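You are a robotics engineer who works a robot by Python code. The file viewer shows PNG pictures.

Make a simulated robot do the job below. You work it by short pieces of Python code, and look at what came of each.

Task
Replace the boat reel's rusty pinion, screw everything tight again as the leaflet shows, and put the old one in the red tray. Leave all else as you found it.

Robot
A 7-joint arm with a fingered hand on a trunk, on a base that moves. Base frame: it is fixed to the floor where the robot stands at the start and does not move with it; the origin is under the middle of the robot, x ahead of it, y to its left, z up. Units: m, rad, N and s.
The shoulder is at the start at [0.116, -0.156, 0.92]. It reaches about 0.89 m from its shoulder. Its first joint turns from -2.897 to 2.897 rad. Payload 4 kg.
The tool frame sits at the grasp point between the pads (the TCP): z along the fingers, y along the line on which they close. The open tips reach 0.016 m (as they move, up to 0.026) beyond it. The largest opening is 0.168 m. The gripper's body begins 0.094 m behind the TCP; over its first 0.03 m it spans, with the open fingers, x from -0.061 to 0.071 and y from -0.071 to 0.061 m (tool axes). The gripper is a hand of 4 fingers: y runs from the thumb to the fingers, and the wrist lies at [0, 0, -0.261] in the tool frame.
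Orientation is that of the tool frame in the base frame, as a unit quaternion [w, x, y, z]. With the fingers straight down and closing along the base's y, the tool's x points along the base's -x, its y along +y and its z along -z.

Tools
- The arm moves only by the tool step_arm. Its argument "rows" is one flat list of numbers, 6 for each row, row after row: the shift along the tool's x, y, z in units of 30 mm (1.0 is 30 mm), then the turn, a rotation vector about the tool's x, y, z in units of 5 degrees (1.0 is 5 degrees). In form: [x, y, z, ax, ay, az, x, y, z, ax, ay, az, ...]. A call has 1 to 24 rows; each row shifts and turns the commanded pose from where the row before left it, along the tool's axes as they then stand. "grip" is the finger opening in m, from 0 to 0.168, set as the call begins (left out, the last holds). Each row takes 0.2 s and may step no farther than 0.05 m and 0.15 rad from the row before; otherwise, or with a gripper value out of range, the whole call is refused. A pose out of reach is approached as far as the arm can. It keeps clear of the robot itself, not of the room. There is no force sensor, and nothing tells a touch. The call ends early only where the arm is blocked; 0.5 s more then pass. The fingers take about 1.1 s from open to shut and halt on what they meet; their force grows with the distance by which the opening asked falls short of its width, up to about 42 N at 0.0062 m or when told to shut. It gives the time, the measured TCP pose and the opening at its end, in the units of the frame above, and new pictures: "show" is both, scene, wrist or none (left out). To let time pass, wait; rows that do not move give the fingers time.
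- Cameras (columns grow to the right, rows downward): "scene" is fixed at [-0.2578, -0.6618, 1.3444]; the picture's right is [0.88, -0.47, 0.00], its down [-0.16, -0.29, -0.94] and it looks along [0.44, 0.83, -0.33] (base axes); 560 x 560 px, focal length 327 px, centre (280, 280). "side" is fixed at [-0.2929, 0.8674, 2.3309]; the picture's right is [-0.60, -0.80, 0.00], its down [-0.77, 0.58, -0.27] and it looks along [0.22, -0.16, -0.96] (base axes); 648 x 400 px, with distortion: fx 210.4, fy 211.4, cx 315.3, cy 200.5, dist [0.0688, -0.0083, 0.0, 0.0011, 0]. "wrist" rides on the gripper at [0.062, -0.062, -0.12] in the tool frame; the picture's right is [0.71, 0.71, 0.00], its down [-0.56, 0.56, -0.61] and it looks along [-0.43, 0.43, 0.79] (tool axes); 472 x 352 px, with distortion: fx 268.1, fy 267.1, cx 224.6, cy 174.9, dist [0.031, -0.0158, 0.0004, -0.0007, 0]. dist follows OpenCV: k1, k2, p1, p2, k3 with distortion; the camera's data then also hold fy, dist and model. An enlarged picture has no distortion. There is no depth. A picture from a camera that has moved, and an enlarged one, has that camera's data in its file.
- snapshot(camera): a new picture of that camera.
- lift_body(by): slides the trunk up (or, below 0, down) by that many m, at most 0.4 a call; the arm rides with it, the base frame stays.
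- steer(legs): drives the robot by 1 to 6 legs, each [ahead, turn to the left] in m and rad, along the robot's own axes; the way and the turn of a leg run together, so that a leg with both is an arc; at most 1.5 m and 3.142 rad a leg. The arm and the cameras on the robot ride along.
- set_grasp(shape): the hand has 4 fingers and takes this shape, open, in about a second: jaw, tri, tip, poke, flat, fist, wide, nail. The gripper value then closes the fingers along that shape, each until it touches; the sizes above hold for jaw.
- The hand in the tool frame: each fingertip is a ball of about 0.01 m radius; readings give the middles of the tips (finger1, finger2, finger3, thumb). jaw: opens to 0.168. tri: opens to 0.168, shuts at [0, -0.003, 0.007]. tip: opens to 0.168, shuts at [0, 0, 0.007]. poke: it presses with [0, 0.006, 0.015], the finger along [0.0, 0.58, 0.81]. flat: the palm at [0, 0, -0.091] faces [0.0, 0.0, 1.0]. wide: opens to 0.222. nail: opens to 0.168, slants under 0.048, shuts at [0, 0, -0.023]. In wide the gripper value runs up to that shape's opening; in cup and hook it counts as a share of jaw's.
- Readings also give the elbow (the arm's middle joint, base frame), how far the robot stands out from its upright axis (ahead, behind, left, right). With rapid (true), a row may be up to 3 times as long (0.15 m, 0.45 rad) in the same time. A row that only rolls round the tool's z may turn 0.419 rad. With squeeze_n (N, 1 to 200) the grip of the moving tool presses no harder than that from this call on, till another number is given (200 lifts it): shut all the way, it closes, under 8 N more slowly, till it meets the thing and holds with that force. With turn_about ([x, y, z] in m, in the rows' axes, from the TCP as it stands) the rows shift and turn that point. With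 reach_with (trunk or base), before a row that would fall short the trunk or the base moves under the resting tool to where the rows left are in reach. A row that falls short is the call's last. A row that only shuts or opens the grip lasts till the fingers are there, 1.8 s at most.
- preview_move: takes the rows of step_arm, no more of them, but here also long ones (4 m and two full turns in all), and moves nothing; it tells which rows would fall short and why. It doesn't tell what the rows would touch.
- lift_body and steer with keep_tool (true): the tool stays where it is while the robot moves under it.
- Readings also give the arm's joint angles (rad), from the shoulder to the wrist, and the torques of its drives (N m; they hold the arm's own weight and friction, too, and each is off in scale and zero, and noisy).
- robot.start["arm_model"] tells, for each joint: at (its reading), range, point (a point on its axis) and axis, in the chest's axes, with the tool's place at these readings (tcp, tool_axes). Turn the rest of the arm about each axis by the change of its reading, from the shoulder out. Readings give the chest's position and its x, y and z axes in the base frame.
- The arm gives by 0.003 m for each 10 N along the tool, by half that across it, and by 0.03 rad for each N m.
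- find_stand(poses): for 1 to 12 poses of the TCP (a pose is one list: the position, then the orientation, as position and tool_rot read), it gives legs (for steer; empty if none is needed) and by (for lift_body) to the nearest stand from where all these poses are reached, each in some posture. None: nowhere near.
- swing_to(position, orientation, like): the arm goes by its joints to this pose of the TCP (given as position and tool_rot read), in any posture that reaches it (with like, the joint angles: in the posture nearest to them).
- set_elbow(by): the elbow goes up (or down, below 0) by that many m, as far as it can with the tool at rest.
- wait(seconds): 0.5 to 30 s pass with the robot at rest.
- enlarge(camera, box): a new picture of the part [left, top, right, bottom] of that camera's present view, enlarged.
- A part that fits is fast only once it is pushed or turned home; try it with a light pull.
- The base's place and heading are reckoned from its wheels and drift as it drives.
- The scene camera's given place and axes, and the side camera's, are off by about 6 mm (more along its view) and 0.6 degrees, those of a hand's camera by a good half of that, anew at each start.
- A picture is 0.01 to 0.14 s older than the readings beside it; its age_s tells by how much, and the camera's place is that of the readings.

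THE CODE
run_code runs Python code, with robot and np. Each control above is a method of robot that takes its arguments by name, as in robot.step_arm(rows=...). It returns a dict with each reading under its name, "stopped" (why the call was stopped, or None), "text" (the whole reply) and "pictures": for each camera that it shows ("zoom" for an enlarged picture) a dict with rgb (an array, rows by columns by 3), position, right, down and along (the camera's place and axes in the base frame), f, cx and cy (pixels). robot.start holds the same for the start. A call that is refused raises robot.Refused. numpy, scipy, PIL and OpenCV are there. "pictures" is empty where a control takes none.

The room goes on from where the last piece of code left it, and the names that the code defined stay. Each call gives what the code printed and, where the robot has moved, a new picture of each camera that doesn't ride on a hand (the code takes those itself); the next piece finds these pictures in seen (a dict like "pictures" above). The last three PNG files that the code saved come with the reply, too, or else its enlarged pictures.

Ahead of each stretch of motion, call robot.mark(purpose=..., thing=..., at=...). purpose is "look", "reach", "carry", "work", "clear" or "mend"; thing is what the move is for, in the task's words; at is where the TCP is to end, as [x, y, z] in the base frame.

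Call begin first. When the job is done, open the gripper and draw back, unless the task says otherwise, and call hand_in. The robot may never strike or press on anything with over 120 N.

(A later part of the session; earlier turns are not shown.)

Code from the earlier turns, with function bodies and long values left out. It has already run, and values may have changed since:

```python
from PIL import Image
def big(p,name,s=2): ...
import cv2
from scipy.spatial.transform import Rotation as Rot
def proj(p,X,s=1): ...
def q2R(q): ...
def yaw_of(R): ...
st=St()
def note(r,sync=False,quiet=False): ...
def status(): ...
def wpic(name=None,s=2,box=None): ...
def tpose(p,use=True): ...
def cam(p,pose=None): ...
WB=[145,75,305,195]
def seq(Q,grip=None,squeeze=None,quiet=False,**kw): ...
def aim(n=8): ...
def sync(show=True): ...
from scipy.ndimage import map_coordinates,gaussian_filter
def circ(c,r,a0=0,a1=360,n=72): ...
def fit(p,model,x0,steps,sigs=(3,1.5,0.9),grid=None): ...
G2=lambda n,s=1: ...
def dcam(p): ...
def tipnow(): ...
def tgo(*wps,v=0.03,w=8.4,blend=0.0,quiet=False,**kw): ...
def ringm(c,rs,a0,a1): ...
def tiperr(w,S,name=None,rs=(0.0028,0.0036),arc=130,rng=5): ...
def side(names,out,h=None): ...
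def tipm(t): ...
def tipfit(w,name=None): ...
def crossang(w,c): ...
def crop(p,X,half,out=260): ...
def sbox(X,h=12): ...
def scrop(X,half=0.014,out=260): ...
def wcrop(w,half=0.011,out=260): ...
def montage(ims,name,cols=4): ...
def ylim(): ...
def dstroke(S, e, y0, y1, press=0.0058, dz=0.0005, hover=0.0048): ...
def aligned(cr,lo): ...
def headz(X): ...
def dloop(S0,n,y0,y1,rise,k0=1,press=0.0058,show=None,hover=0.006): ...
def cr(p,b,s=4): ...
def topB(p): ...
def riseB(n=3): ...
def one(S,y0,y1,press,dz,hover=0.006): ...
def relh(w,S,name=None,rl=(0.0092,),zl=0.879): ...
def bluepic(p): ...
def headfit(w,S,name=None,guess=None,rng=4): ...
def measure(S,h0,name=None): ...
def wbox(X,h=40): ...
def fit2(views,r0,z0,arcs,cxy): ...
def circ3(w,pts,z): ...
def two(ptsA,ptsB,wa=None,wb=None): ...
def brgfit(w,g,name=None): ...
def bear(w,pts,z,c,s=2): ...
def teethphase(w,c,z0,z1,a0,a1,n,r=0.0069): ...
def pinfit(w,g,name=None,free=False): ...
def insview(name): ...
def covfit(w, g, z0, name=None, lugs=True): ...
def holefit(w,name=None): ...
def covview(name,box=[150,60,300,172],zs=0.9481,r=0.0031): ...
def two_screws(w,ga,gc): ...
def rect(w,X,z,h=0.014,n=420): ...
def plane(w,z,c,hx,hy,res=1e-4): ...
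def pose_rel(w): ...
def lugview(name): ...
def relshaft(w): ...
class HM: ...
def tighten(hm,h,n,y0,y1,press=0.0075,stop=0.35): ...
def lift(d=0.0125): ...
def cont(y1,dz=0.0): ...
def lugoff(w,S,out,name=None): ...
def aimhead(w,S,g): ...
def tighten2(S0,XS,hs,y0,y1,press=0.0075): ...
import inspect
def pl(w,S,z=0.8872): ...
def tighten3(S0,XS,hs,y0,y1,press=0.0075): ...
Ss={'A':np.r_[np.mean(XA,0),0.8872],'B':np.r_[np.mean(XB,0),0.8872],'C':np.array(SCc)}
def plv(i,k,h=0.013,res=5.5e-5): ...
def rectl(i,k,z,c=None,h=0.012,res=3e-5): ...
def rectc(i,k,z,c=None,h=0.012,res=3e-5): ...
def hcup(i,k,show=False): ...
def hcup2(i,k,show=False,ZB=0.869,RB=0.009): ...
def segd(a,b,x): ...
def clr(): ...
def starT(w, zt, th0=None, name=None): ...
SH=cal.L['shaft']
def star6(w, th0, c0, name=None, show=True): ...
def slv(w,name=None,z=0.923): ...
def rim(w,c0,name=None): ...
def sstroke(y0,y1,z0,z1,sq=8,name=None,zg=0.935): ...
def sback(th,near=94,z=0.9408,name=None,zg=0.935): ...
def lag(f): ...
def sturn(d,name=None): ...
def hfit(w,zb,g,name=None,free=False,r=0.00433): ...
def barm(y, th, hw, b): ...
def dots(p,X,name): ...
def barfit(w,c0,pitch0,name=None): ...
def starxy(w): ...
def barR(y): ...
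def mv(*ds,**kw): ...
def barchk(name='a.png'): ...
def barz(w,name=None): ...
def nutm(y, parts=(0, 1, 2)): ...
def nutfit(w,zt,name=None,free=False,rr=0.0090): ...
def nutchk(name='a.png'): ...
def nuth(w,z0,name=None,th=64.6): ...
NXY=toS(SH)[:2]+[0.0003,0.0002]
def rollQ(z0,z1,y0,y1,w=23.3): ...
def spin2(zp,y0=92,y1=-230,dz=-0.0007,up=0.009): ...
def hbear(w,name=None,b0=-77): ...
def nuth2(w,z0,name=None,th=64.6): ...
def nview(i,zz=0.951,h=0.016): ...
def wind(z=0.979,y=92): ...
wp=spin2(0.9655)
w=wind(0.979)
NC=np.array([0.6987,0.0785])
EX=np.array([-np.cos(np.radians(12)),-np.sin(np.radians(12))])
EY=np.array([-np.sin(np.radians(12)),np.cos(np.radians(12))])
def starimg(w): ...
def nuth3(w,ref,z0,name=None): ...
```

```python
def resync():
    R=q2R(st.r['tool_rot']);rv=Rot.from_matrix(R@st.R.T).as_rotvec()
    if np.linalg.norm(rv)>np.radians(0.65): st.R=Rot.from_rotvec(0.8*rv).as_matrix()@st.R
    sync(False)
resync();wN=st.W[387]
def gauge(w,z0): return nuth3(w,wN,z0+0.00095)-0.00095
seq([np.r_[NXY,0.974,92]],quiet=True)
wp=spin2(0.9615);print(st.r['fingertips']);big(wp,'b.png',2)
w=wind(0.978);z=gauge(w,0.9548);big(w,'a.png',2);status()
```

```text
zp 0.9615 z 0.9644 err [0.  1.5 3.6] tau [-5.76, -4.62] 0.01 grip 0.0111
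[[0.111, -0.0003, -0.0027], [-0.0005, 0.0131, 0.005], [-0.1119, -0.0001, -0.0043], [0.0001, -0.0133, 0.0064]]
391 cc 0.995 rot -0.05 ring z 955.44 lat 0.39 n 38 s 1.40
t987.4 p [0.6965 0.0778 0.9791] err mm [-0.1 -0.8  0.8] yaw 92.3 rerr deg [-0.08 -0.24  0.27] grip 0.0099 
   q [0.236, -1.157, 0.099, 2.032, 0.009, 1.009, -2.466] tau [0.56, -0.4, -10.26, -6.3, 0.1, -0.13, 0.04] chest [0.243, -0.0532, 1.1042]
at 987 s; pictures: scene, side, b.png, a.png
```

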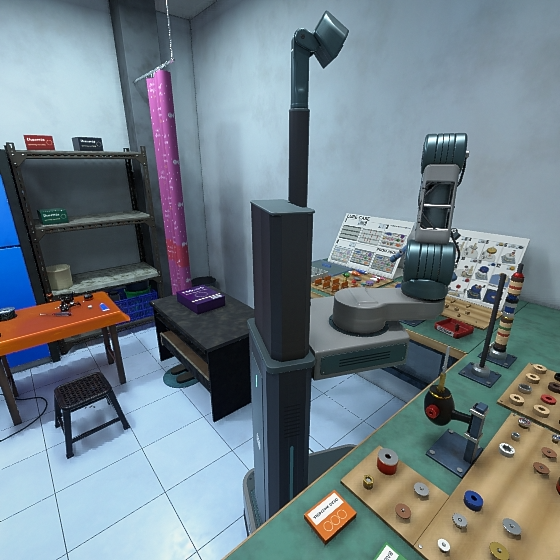

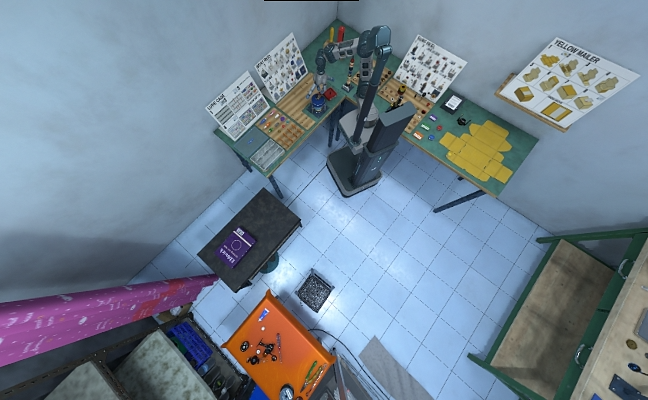

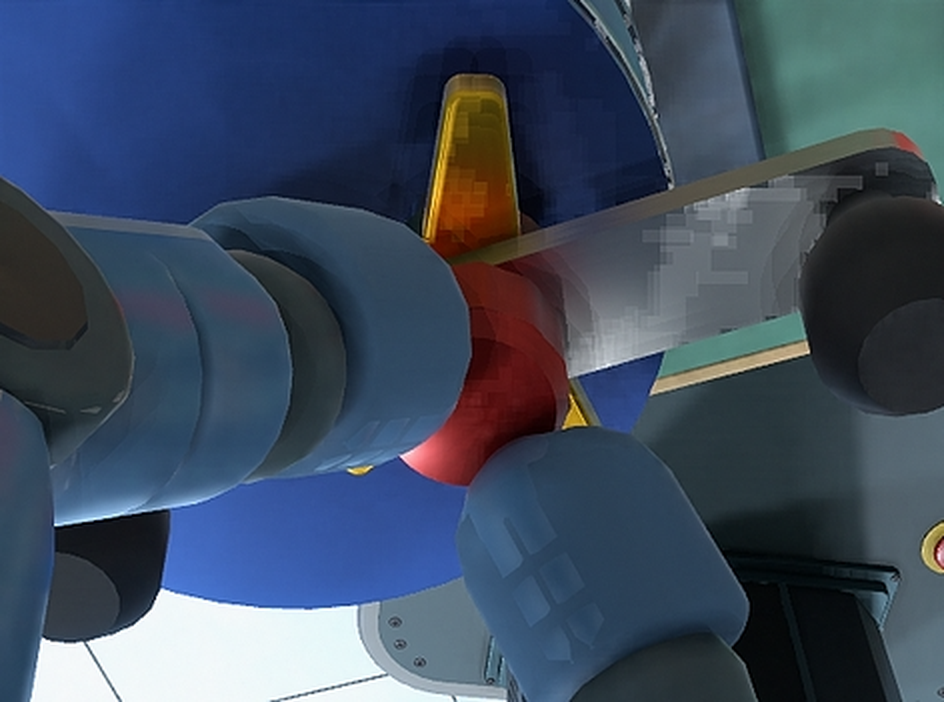

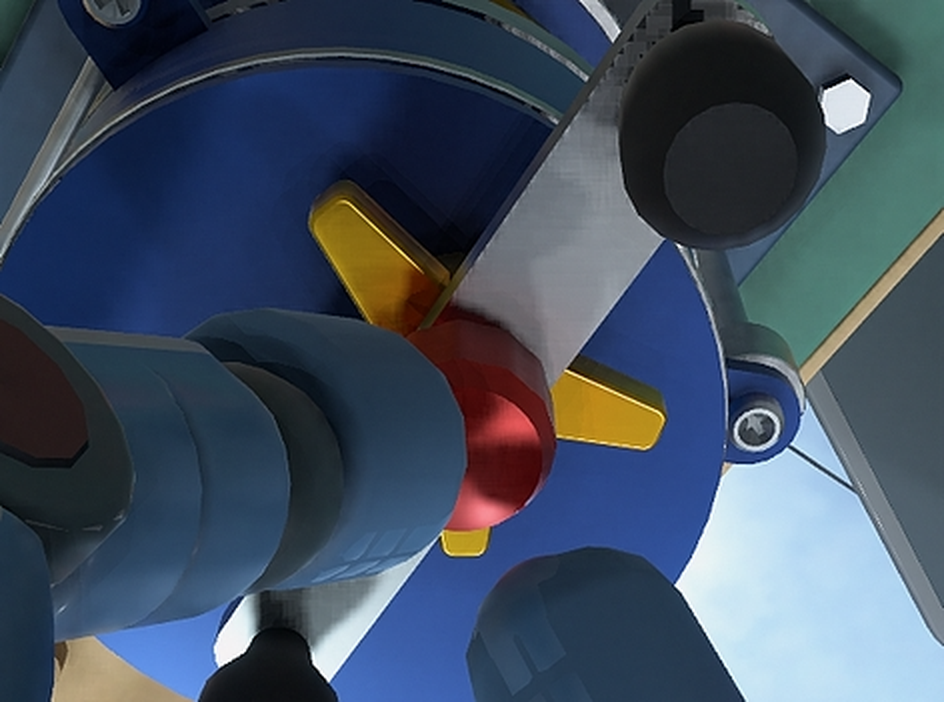

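```python
def k2b(w):
    p=cam(w);x,s=fit(p,lambda y:circ([NC[0]+y[1]+0.0443*np.cos(np.radians(y[0])),NC[1]+y[2]+0.0443*np.sin(np.radians(y[0])),0.966],0.006),[-77,0,0],[1,4e-4,4e-4],grid=[(a,b,c_) for a in range(-15,16) for b,c_ in ((0,0),(2,0),(-2,0),(0,2),(0,-2))],sigs=(1.5,1,0.8))
    k=NC+x[1:]+0.0443*np.array([np.cos(np.radians(x[0])),np.sin(np.radians(x[0]))]);return np.degrees(np.arctan2(*(k-NC)[::-1])),s
print(z,k2b(w));L=[]
for i in range(3):
    resync();zp=z+0.0062
    seq([np.r_[NXY,zp+0.009,92]],quiet=True)
    wp=spin2(zp);w=wind(zp+0.016);zn=gauge(w,z-0.0006);kb=k2b(w);print('   z %.2f'%(zn*1e3),'handle',kb);L+=[w['rgb']]
    ok=zn<z-0.00025 and abs(kb[0]+77)<5;z=zn
    if not ok: break
montage(L,'a.png',3);big(wp,'b.png',2)
```

```text
0.95449059882164 (np.float64(-77.17225122042431), np.float64(0.9024485854204028))
zp 0.9607 z 0.9632 err [-0.3  1.4  3.2] tau [-6.17, -4.42] 0.03 grip 0.0102
393 cc 0.991 rot -0.77 ring z 954.56 lat 0.41 n 39 s 1.43
   z 953.61 handle (np.float64(-75.89891750460174), np.float64(0.8995435438561654))
zp 0.9598 z 0.9607 err [-1.3  0.9  1.6] tau [-5.86, -5.31] -0.03 grip 0.0105
395 cc 0.993 rot 0.32 ring z 953.68 lat 0.39 n 41 s 1.39
   z 952.73 handle (np.float64(-76.24428166934722), np.float64(0.9093630359042759))
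zp 0.9589 z 0.9596 err [ 1.4 -0.4  1.4] tau [-5.92, -4.5] 0.03 grip 0.0101
397 cc 0.980 rot 0.10 ring z 953.13 lat 0.36 n 40 s 1.42
   z 952.18 handle (np.float64(-78.38218657878716), np.float64(0.9076676907429619))
at 1013 s; pictures: scene, side, a.png, b.png
```

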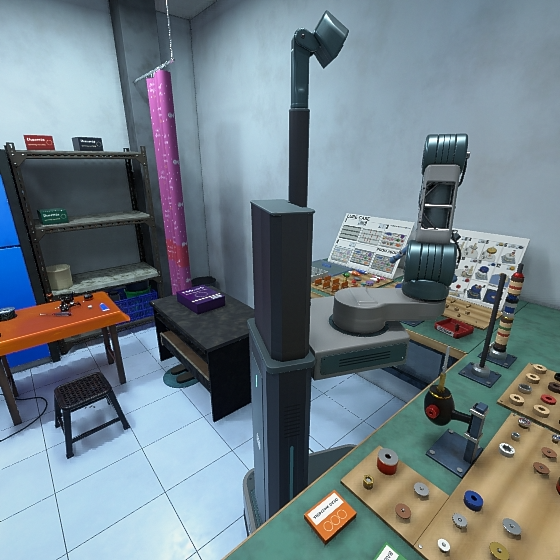

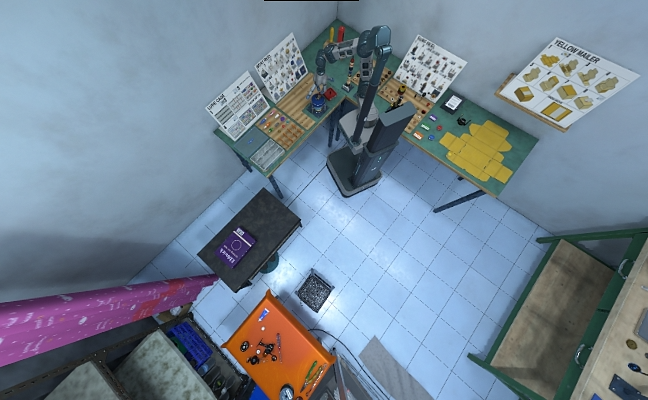

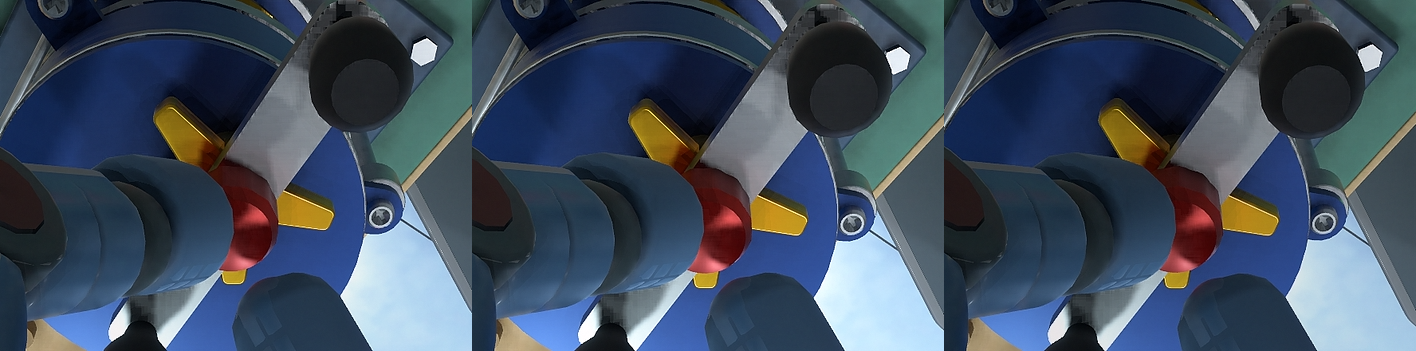

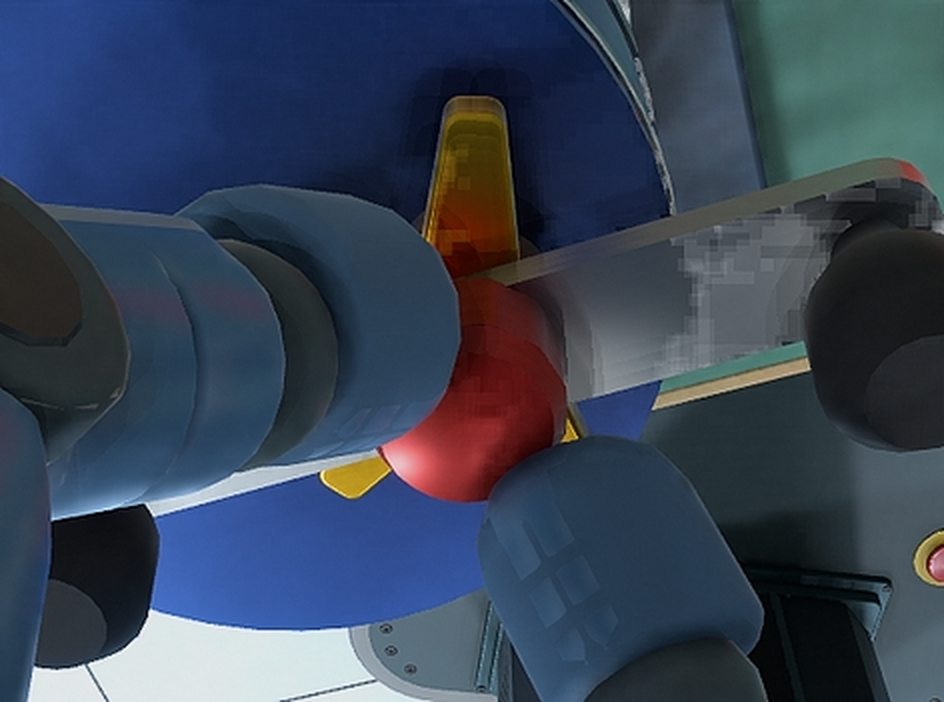

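```python
resync()
seq([np.r_[NXY,0.975,93],np.r_[NXY,0.972,95],np.r_[NXY,0.965,97],np.r_[NXY,0.958,98],np.r_[NXY,0.9535,98],np.r_[NXY,0.9518,98]],0.032,200);print(st.r['fingertips'],ylim())
def nutang(w,zr=0.952,name=None):
    p=cam(w);b=np.degrees(np.arctan2(*(p['position']-SH)[[1,0]]));im=p['rgb'].astype(float)
    red=cv2.erode(cv2.dilate(((im[...,0]>1.4*im[...,1]+5)&(im[...,0]>1.25*im[...,2])).astype(np.uint8),np.ones((7,7))),np.ones((9,9)))
    X1,T1=circ([0,0,0],0.009);mm=map_coordinates(red,proj(p,X1*0.85+np.r_[NC,zr])[:,::-1].T,order=0)>0
    c,s=fit(p,lambda y:(X1[mm]+np.r_[y,zr],T1[mm]),NC,[3e-4,3e-4],grid=G2(7),sigs=(2,1.2,0.8))
    ang=np.radians(np.arange(b-85,b+85,2.0));U=np.c_[np.cos(ang),np.sin(ang),0*ang];mm=map_coordinates(red,proj(p,U*0.0097+np.r_[c,zr-0.0035])[:,::-1].T,order=0)>0;ang,U=ang[mm],U[mm]
    def m(y,dz):
        k=np.round((ang-np.radians(y[0]+15))/np.radians(30));n=np.radians(y[0]+15)+k*np.radians(30);r=y[1]*np.cos(np.radians(15))/np.cos(ang-n)
        return U*r[:,None]+np.r_[c,zr-dz],np.c_[-np.sin(n),np.cos(n),0*n]
    def m2(y):
        a,b_=m(y,y[2]),m(y,y[3]);return np.r_[a[0],b_[0]],np.r_[a[1],b_[1]]
    y,s2=fit(p,m2,[0,0.0105,0.0045,0.0138],[2,1e-4,2e-4,2e-4],grid=[(a,r_,d_,e_) for a in range(15) for r_ in (0,) for d_ in (-3,-1.5,0,1.5,3) for e_ in (-2,0,2)],sigs=(1.2,0.9,0.8))
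    print(w['id'],'centre',c,'vertex angle %.1f'%(y[0]%30),np.round(y[1:]*1e3,2),'s %.2f'%s2)
    if name: dots(p,m2(y)[0],name)
    return y[0]%30,c
NZ=[185,112,265,172]
wq=wpic(box=NZ);a0,c0=nutang(wq,name='a.png');big(wq,'b.png',2);t,R=tpose(wq);print('off',np.round((c0-t[:2])*1e3,1),t);w=wpic(box=WB);nuth(w,0.952,'c.png')
```

```text
t1014.9 p [0.6971 0.0787 0.9534] err mm [0.2 0.5 1.6] yaw 98.1 rerr deg [0.16 0.01 0.11] grip 0.0325 
   q [0.269, -1.19, 0.168, 2.047, -0.002, 0.927, -2.559] tau [0.79, -0.07, -10.42, -5.94, 0.06, -0.1, 0.07] chest [0.2431, -0.0533, 1.1044]
[[0.1243, -0.0002, -0.012], [0.0002, 0.0247, 0.007], [-0.1233, 0.0003, -0.0123], [-0.0004, -0.0261, 0.0063]] (np.float64(-232.02368999535418), np.float64(117.99622705006573))
398 centre [0.698  0.0776] vertex angle 12.7 [10.81  3.23 13.22] s 1.11
off [-0.2 -0.4] [0.6982 0.078  0.9536]
399 star [0.6981 0.0775] n 45 s 1.28 ring z 952.19 mm lat 0.14 s 1.33
at 1015 s; pictures: scene, side, a.png, b.png, c.png
```

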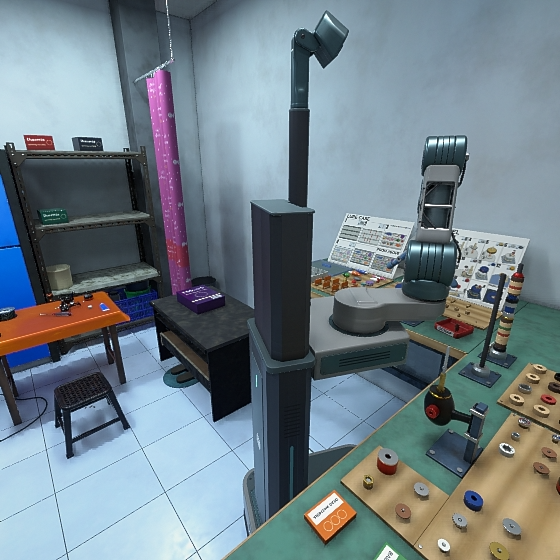

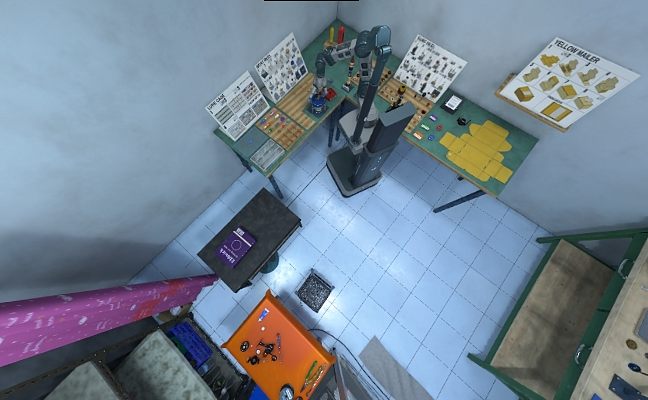

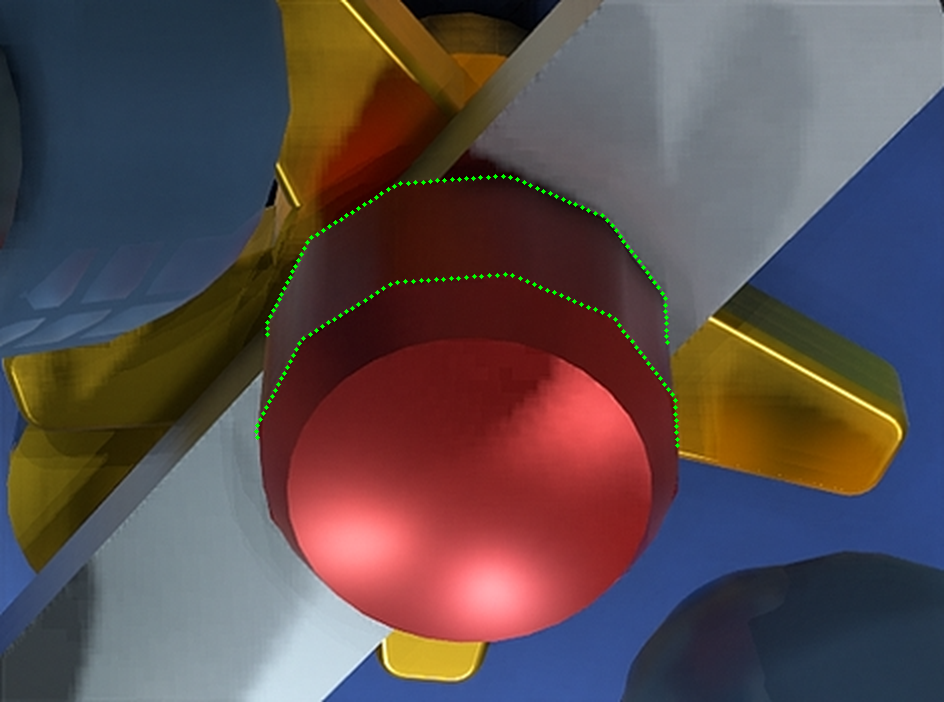

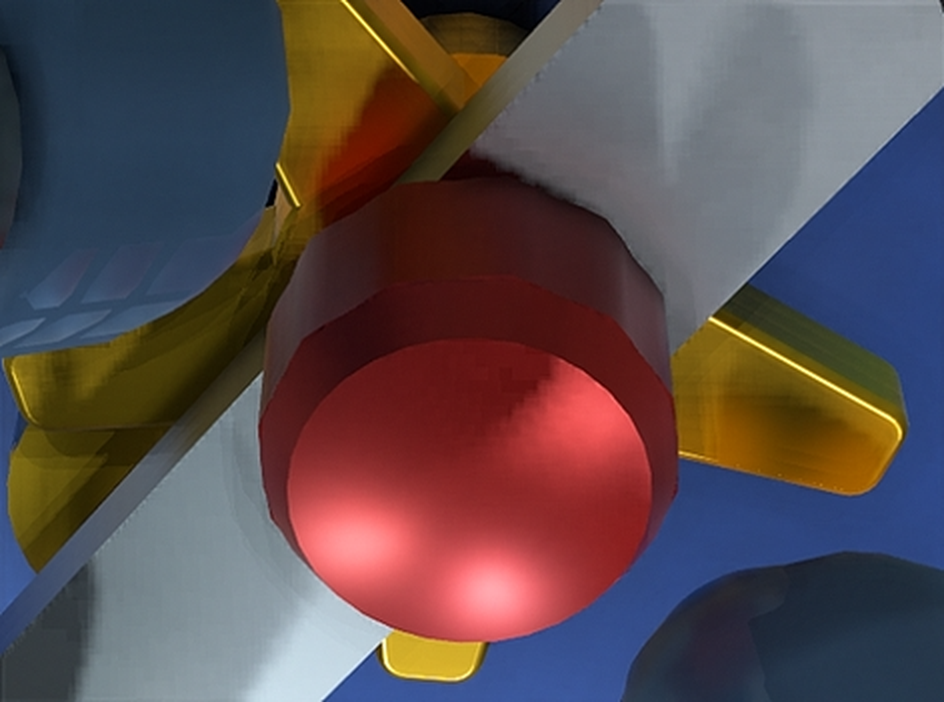

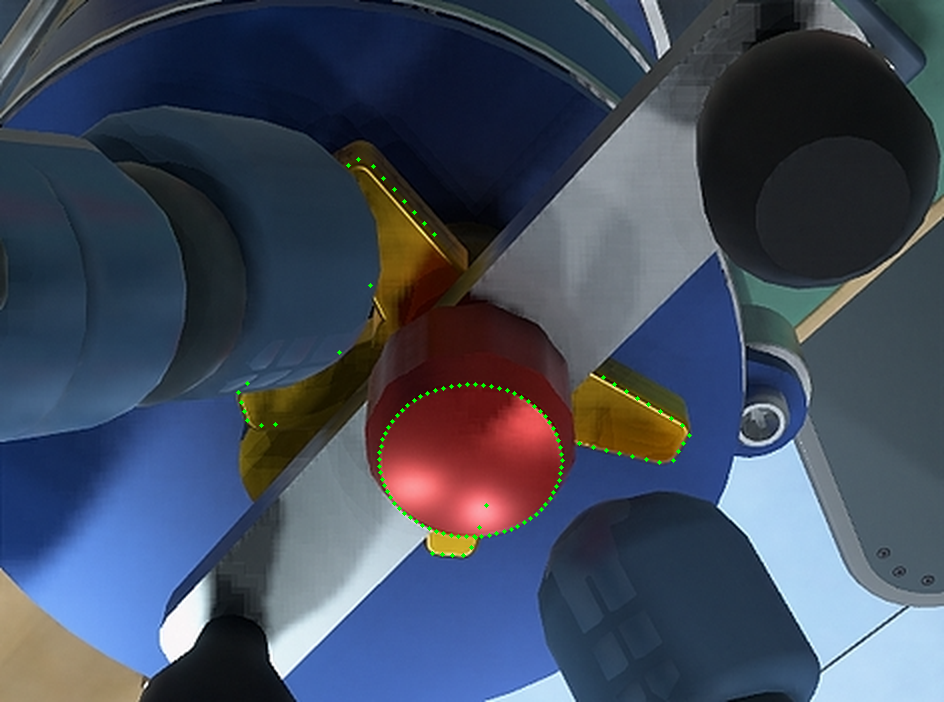

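```python
NZ0=0.9506
seq([np.r_[NXY,NZ0,98],np.r_[NXY,NZ0+2e-5,98],np.r_[NXY,NZ0,98]],0.012,22,quiet=True);print(st.r['grip_width'],st.r['fingertips'],st.r['joint torques'][6])
def nturn(y,name='a.png'):
    c=np.r_[st.p,st.yaw];m=max(2,int(np.ceil(abs(y-c[3])/6)));seq([c+[0,0,0,(y-c[3])*(i+1)/m] for i in range(m)],quiet=True)
    print('yaw',y,'tau7',st.r['joint torques'][6],'grip',st.r['grip_width'],'err',np.round((np.array(st.r['position'])-st.p)*1e3,1),'tips',st.r['fingertips'][1],st.r['fingertips'][3]);w=wpic(box=NZ);nutang(w,name=name);return w
wa_=wpic(box=NZ);nutang(wa_,name='a.png')
wb_=nturn(87,'b.png');wc_=nturn(76,'c.png')
```

```text
0.0211 [[0.1041, 0.0004, 0.002], [0.0003, 0.016, 0.0049], [-0.1003, 0.0007, 0.0038], [0.0009, -0.0151, 0.0051]] 0.01
400 centre [0.6992 0.078 ] vertex angle 11.4 [10.75  3.41 13.42] s 0.95
yaw 87 tau7 0.15 grip 0.0211 err [1.5 1.6 0.1] tips [0.0003, 0.016, 0.0049] [0.0009, -0.0151, 0.0051]
401 centre [0.6982 0.0791] vertex angle 7.0 [10.82  3.26 13.34] s 1.00
yaw 76 tau7 0.16 grip 0.0211 err [1.6 1.4 0.2] tips [0.0003, 0.016, 0.0049] [0.0009, -0.0151, 0.0051]
402 centre [0.6988 0.0784] vertex angle 27.1 [10.8   3.19 13.15] s 1.08
at 1018 s; pictures: scene, side, a.png, b.png, c.png
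```

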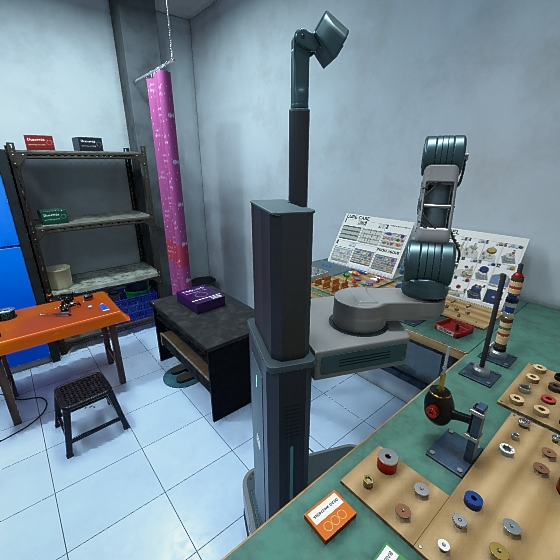

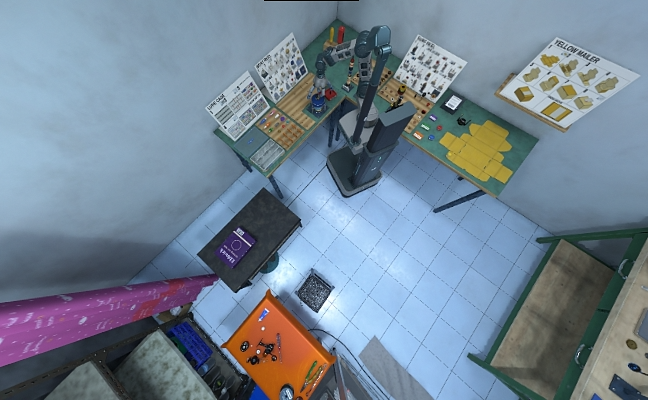

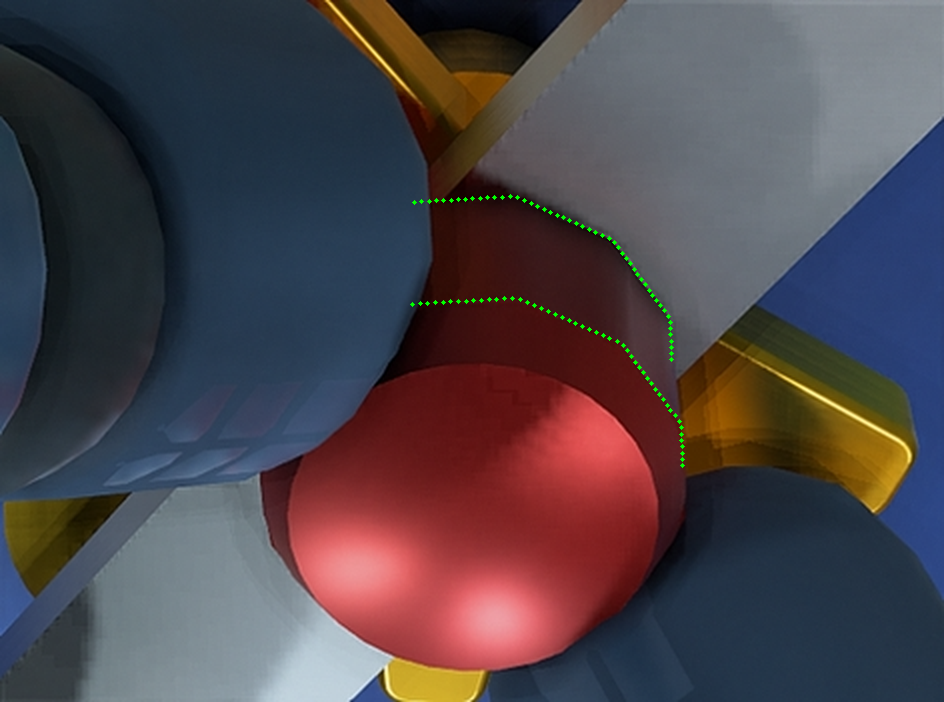

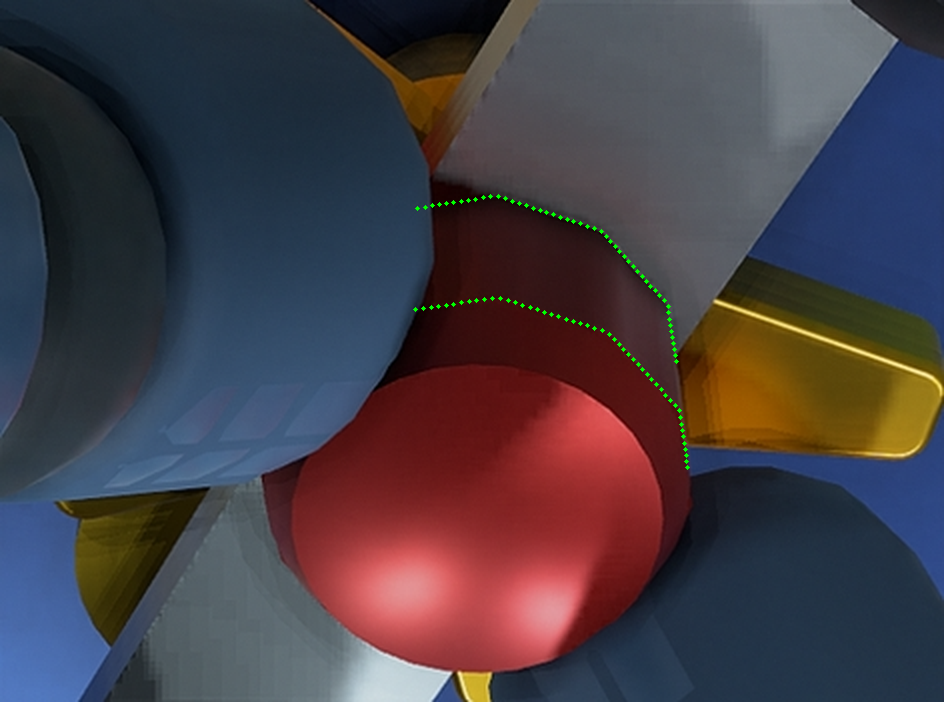

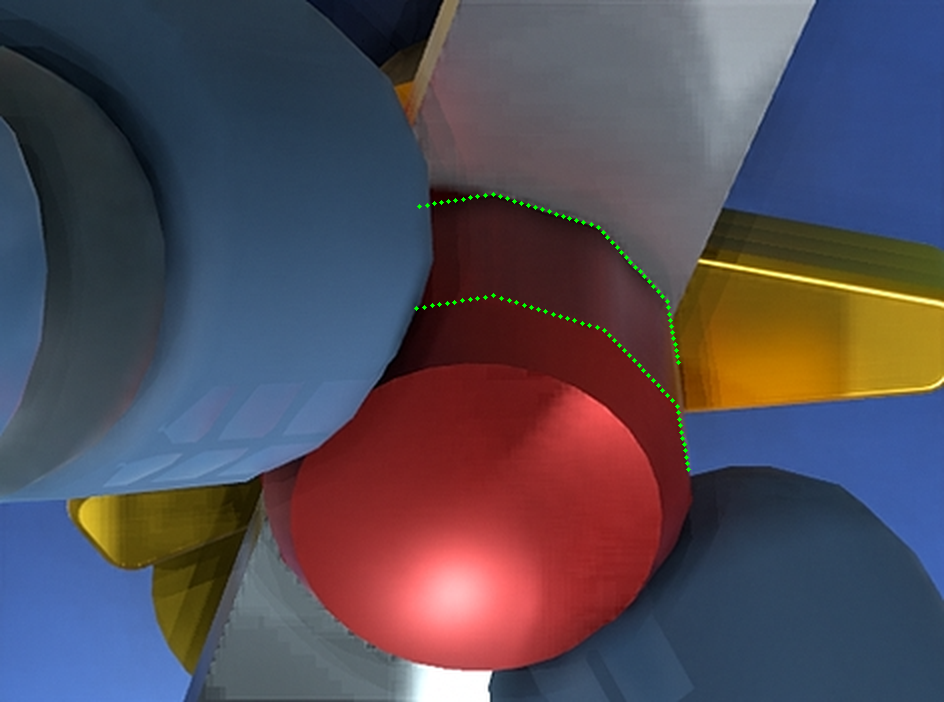

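```python
wd_=nturn(66,'a.png')
def repinch(y=100,sq=22):
    resync();c=np.r_[st.p,st.yaw];seq([np.r_[NXY,NZ0,c[3]+1],np.r_[NXY,NZ0,c[3]+4]]+[np.r_[NXY,NZ0,c[3]+4+(y-c[3]-4)*a] for a in (0.3,0.7,1)],0.029,200,quiet=True)
    w=wpic(box=NZ);nutang(w)
    seq([np.r_[NXY,NZ0+2e-5,y],np.r_[NXY,NZ0-2e-5,y],np.r_[NXY,NZ0,y]],0.012,sq,quiet=True);print('pinch',st.r['grip_width'],st.r['joint torques'][6])
repinch();nturn(88,'b.png');nturn(77,'c.png');print(k2b(wpic(box=(145,55,305,175))))
```

```text
yaw 66 tau7 0.2 grip 0.021 err [ 1.5  1.5 -0.1] tips [0.0003, 0.016, 0.0049] [0.0009, -0.0151, 0.0051]
403 centre [0.6996 0.0782] vertex angle 18.8 [10.78  3.24 13.23] s 1.02
404 centre [0.6976 0.0777] vertex angle 18.9 [10.78  3.28 13.26] s 1.10
pinch 0.019 0.14
yaw 88 tau7 0.13 grip 0.0188 err [0.4 1.5 0.3] tips [0.0002, 0.0157, 0.0051] [-0.0003, -0.0158, 0.0059]
405 centre [0.6986 0.0778] vertex angle 17.9 [10.74  3.34 13.27] s 0.97
yaw 77 tau7 0.11 grip 0.0185 err [ 0.9  1.  -1.4] tips [0.0002, 0.0157, 0.0051] [-0.0003, -0.0158, 0.0059]
406 centre [0.6987 0.0784] vertex angle 17.1 [10.77  3.18 13.09] s 0.98
(np.float64(-78.46221127742074), np.float64(1.008522069526047))
at 1025 s; pictures: scene, side, a.png, b.png, c.png
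```

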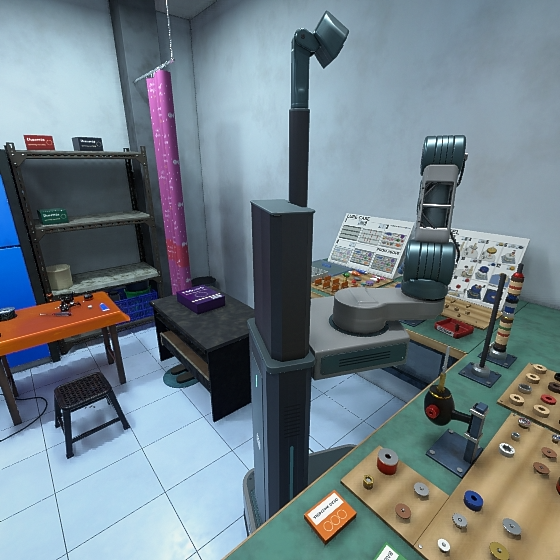

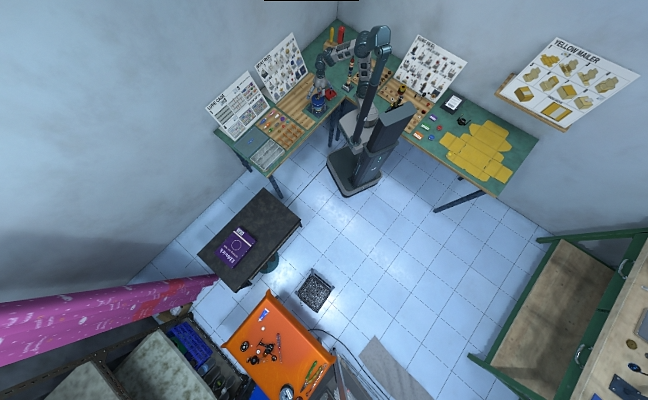

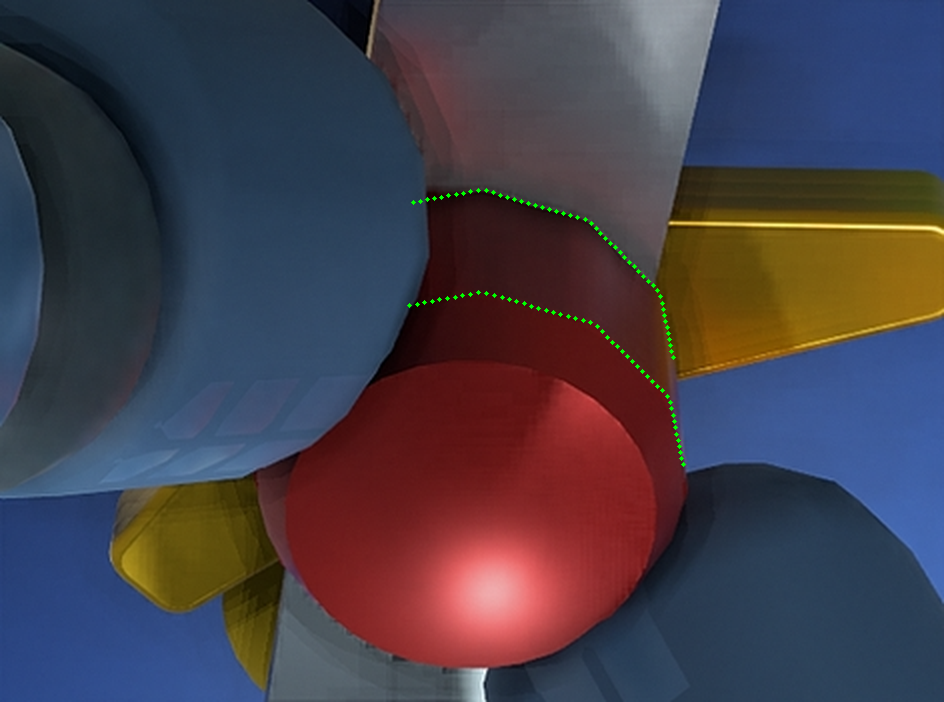

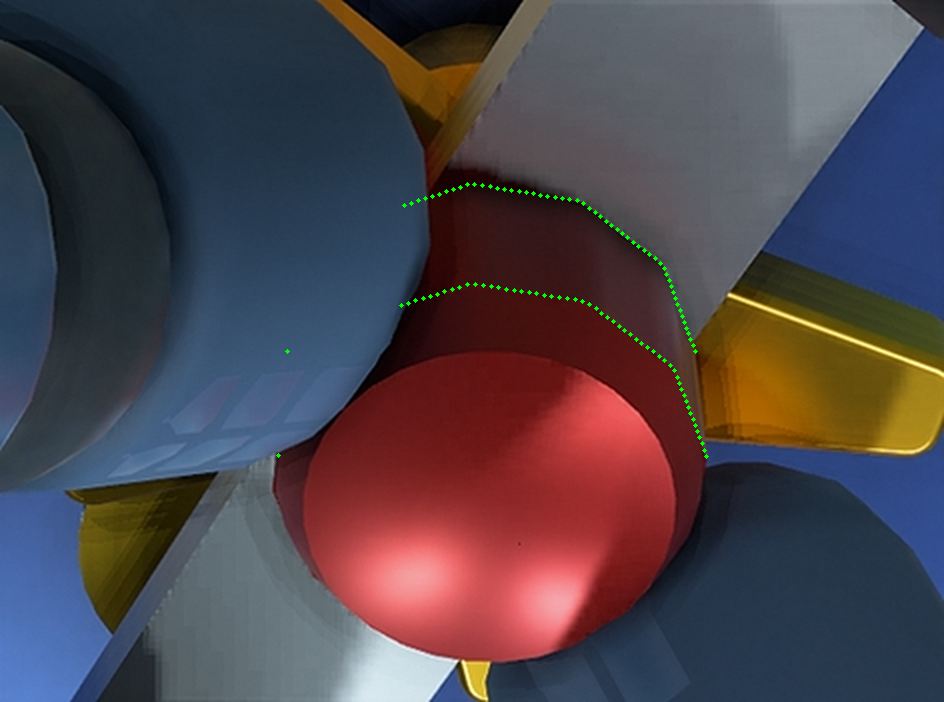

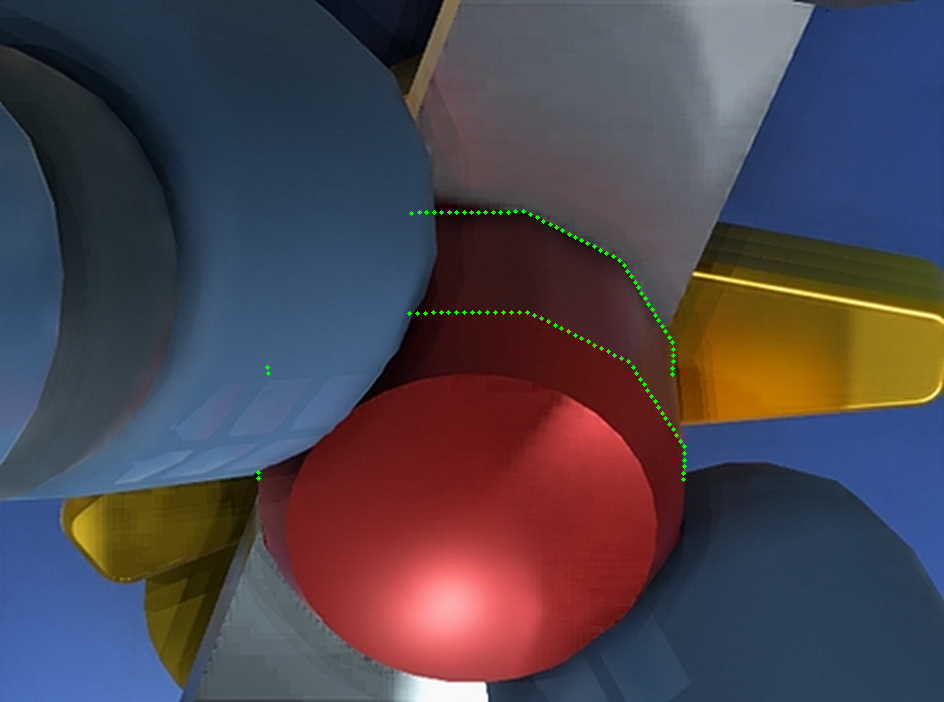

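```python
NC0=NC.copy()
nutang(st.W[372],0.9562,'a.png');nutang(st.W[375],0.9562);nutang(st.W[30],0.9562)
for i in (19,22,23,24,25,26): 
    try: nutang(st.W[i],0.952 if i<25 else 0.953,'b.png' if i==22 else None)
    except Exception as ex: print(i,ex)
NC=np.array([0.8665,0.1145]);SH0=SH.copy();SH=np.r_[NC,0.82];nutang(st.W[359],0.8235,'c.png');nutang(st.W[360],0.8235);NC=NC0;SH=SH0
for r,p_,R_ in st.log:
    if r['clock']<110 and abs(p_[0]-0.698)<0.003 and p_[2]<0.97: print(r['clock'],round(yaw_of(R_)),p_[2].round(4),r['grip_width'],r['joint torques'][6],end=' | ')
```

```text
372 centre [0.6991 0.0789] vertex angle 9.9 [10.81  3.24 13.07] s 1.08
375 centre [0.6991 0.0784] vertex angle 10.6 [10.7   3.58 13.43] s 0.97
30 centre [0.6981 0.0781] vertex angle 6.3 [10.64  3.62 13.41] s 0.97
19 centre [0.6986 0.0783] vertex angle 12.6 [10.75  3.26 13.02] s 1.17
22 centre [0.6992 0.0771] vertex angle 18.2 [10.84  3.27 12.97] s 1.04
23 centre [0.699  0.0765] vertex angle 20.2 [10.92  3.14 12.98] s 0.95
24 centre [0.6993 0.0773] vertex angle 17.8 [10.82  3.51 13.2 ] s 1.06
25 centre [0.6977 0.0777] vertex angle 16.2 [10.65  3.66 13.42] s 1.01
26 centre [0.6994 0.0768] vertex angle 24.2 [10.78  3.61 13.37] s 0.96
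359 centre [0.8661 0.1143] vertex angle 18.7 [10.66  3.29 13.18] s 1.13
360 centre [0.8661 0.1148] vertex angle 18.5 [10.73  3.38 13.36] s 1.06
22.0 -128 0.9548 0.0301 -0.04 | 23.4 -128 0.9548 0.0205 0.08 | 25.5 -28 0.9548 0.0168 0.03 | 26.7 -28 0.9548 0.0307 0.04 | 28.4 -108 0.9515 0.0301 0.07 | 30.6 -108 0.9515 0.0192 0.12 | 32.2 -44 0.9515 0.0192 -0.02 | 34.3 -44 0.9515 0.0275 -0.02 | 35.7 -112 0.9515 0.0275 -0.02 | 37.9 -112 0.9515 0.019 -0.01 | 39.4 -43 0.9518 0.0188 0.02 | 41.4 -43 0.9518 0.0274 -0.02 | 42.9 -112 0.9517 0.0274 -0.03 | 45.1 -112 0.9517 0.0193 0.06 | 46.5 -43 0.952 0.0193 0.02 | 48.4 -43 0.952 0.0283 0.06 | 49.8 -112 0.9519 0.0283 -0.02 | 52.0 -112 0.9519 0.0203 0.01 | 53.4 -43 0.9522 0.0196 -0.02 | 56.5 -121 0.953 0.0291 0.0 | 59.1 -33 0.9545 0.0196 0.0 | 61.1 -121 0.9533 0.0293 -0.02 | 63.8 -33 0.9548 0.0203 0.04 | 65.6 -121 0.9536 0.0284 0.02 | 68.2 -33 0.9551 0.0194 -0.01 | 73.7 102 0.9635 0.0001 0.1 | 77.7 75 0.967 0.0001 0.02 | 82.5 102 0.9675 0.0001 -0.04 | 86.4 75 0.9683 0.0001 -0.03 | 90.9 102 0.9683 0.0001 -0.01 | 94.6 75 0.9691 0.0001 -0.01 | 99.2 102 0.9691 0.0001 0.08 | 103.0 75 0.9699 0.0001 -0.03 | 107.7 102 0.9695 0.0001 -0.03 |
at 1025 s; pictures: a.png, b.png, c.png
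```

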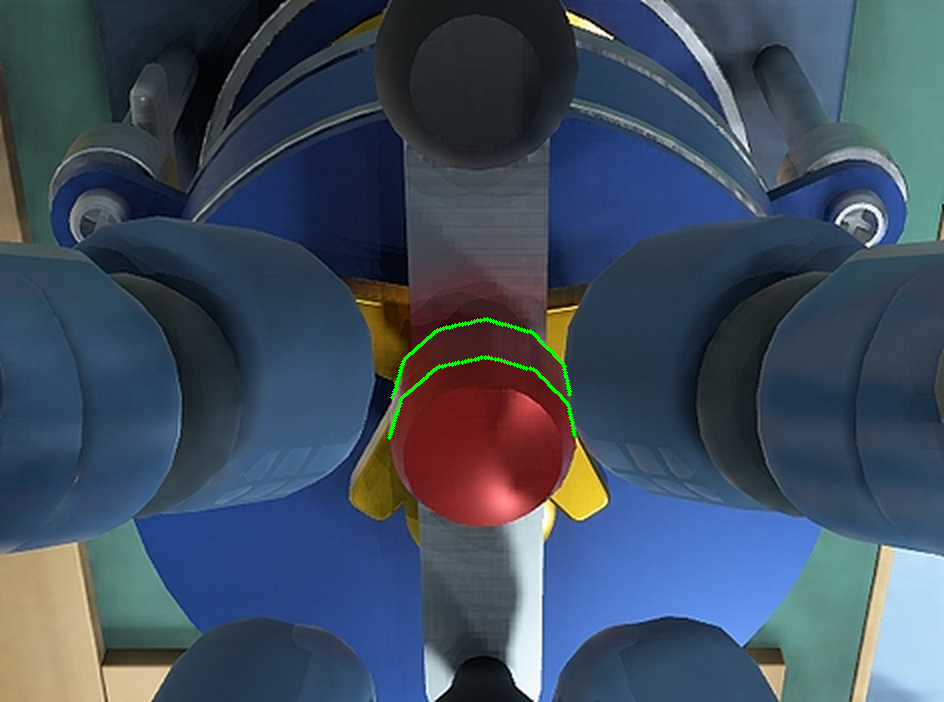

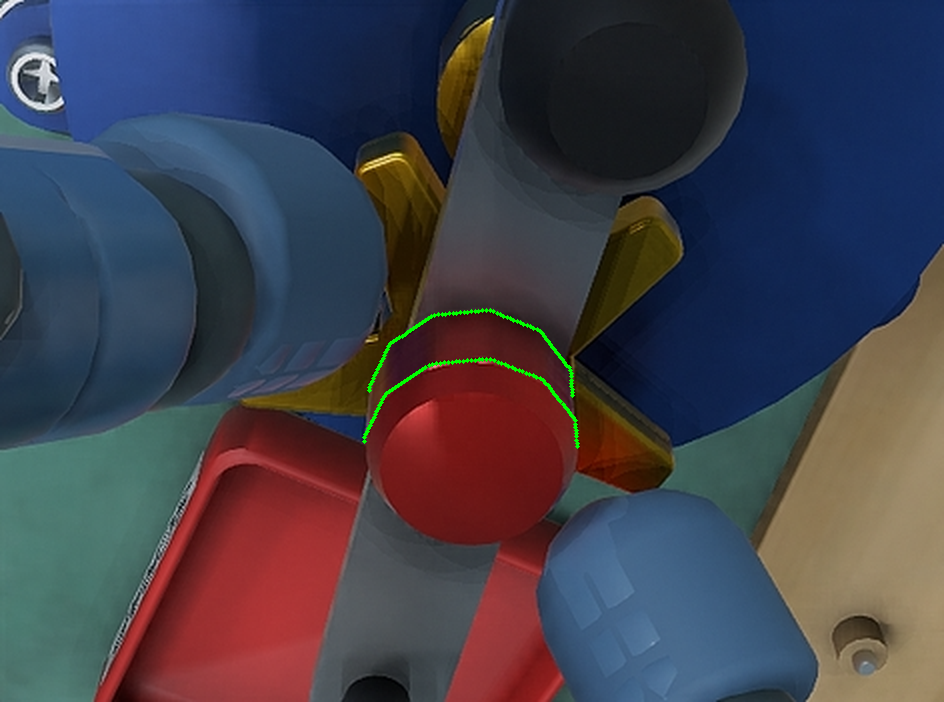

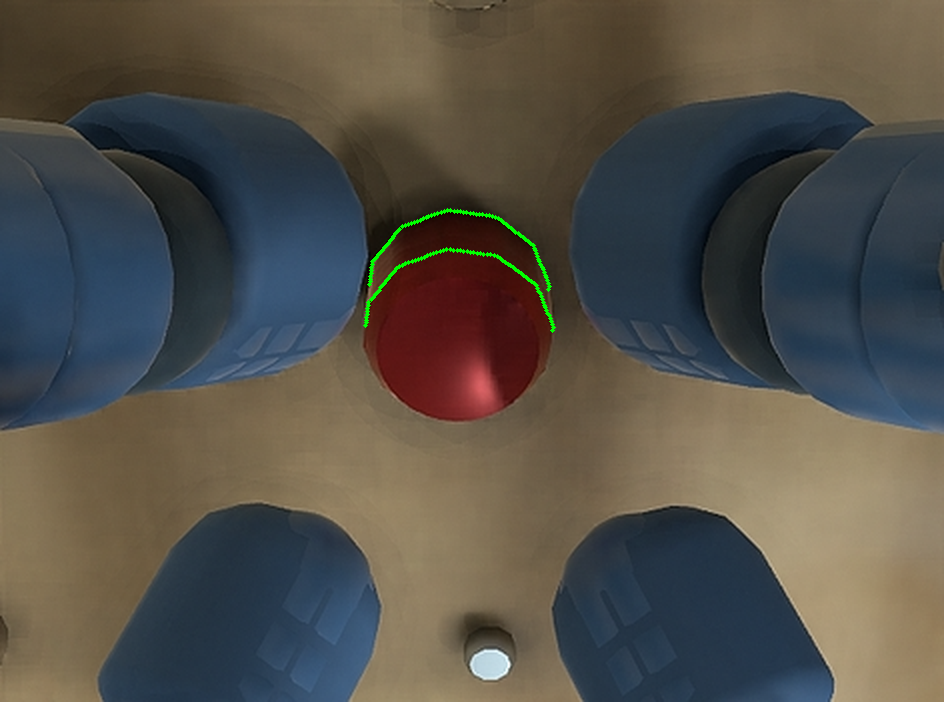

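```python
def cview(i,k,h=0.0):
    w=st.W[i];S_=Ss[k]+[0,0,h*1e-3];x,s,e=aimhead(w,S_,S_[:2]);im=plane(w,S_[2]-0.0003,x,0.0055,0.0055,4e-5).astype(float);im=np.clip((im/255)**0.7*280,0,255).astype(np.uint8).copy()
    cv2.putText(im,'%s %d y%d'%(k,i,round(yaw_of(w['cR']))),(4,20),0,0.65,(255,255,0),2);return im
montage([cview(*a) for a in [(290,'A',3),(291,'A',3),(294,'A',2.3),(298,'A',1.6),(301,'A',1),(304,'A',.3),(307,'A',0),(309,'A',0),
 (265,'B',3),(266,'B',3),(269,'B',2.5),(273,'B',1.9),(276,'B',1.2),(279,'B',.5),(283,'B',0),(289,'B',0),
 (244,'C',3),(246,'C',3),(251,'C',2.5),(253,'C',1.9),(255,'C',1.2),(257,'C',.5),(259,'C',0),(264,'C',0)]],'a.png',8)
montage([cview(*a) for a in [(75,'A',0),(79,'A',.5),(80,'A',.5),(83,'A',1.1),(86,'A',1.7),(89,'A',2.3),(92,'A',2.9),(95,'A',3),
 (101,'B',0),(103,'B',.6),(104,'B',.6),(107,'B',1.2),(110,'B',1.8),(113,'B',2),(116,'B',2),(119,'B',2.5),
 (126,'C',0),(128,'C',.3),(129,'C',.3),(131,'C',.6),(133,'C',1.2),(135,'C',1.9),(139,'C',2.5),(141,'C',3)]],'b.png',8)
```

```text
at 1025 s; pictures: none, as the robot has not moved
```

View a.png

```text
The path a.png is not an absolute path, it should start with `/`. Maybe you meant /a.png?
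```

```python
im=Image.open('a.png');print(im.size);im2=Image.open('b.png')
W_,H_=im.size
a=np.array(im);b_=np.array(im2)
Image.fromarray(a[:,:W_//2]).save('c.png');Image.fromarray(a[:,W_//2:]).save('d.png');Image.fromarray(b_[:,:W_//2]).save('e.png')
```

```text
(2200, 825)
at 1025 s; pictures: c.png, d.png, e.png
```

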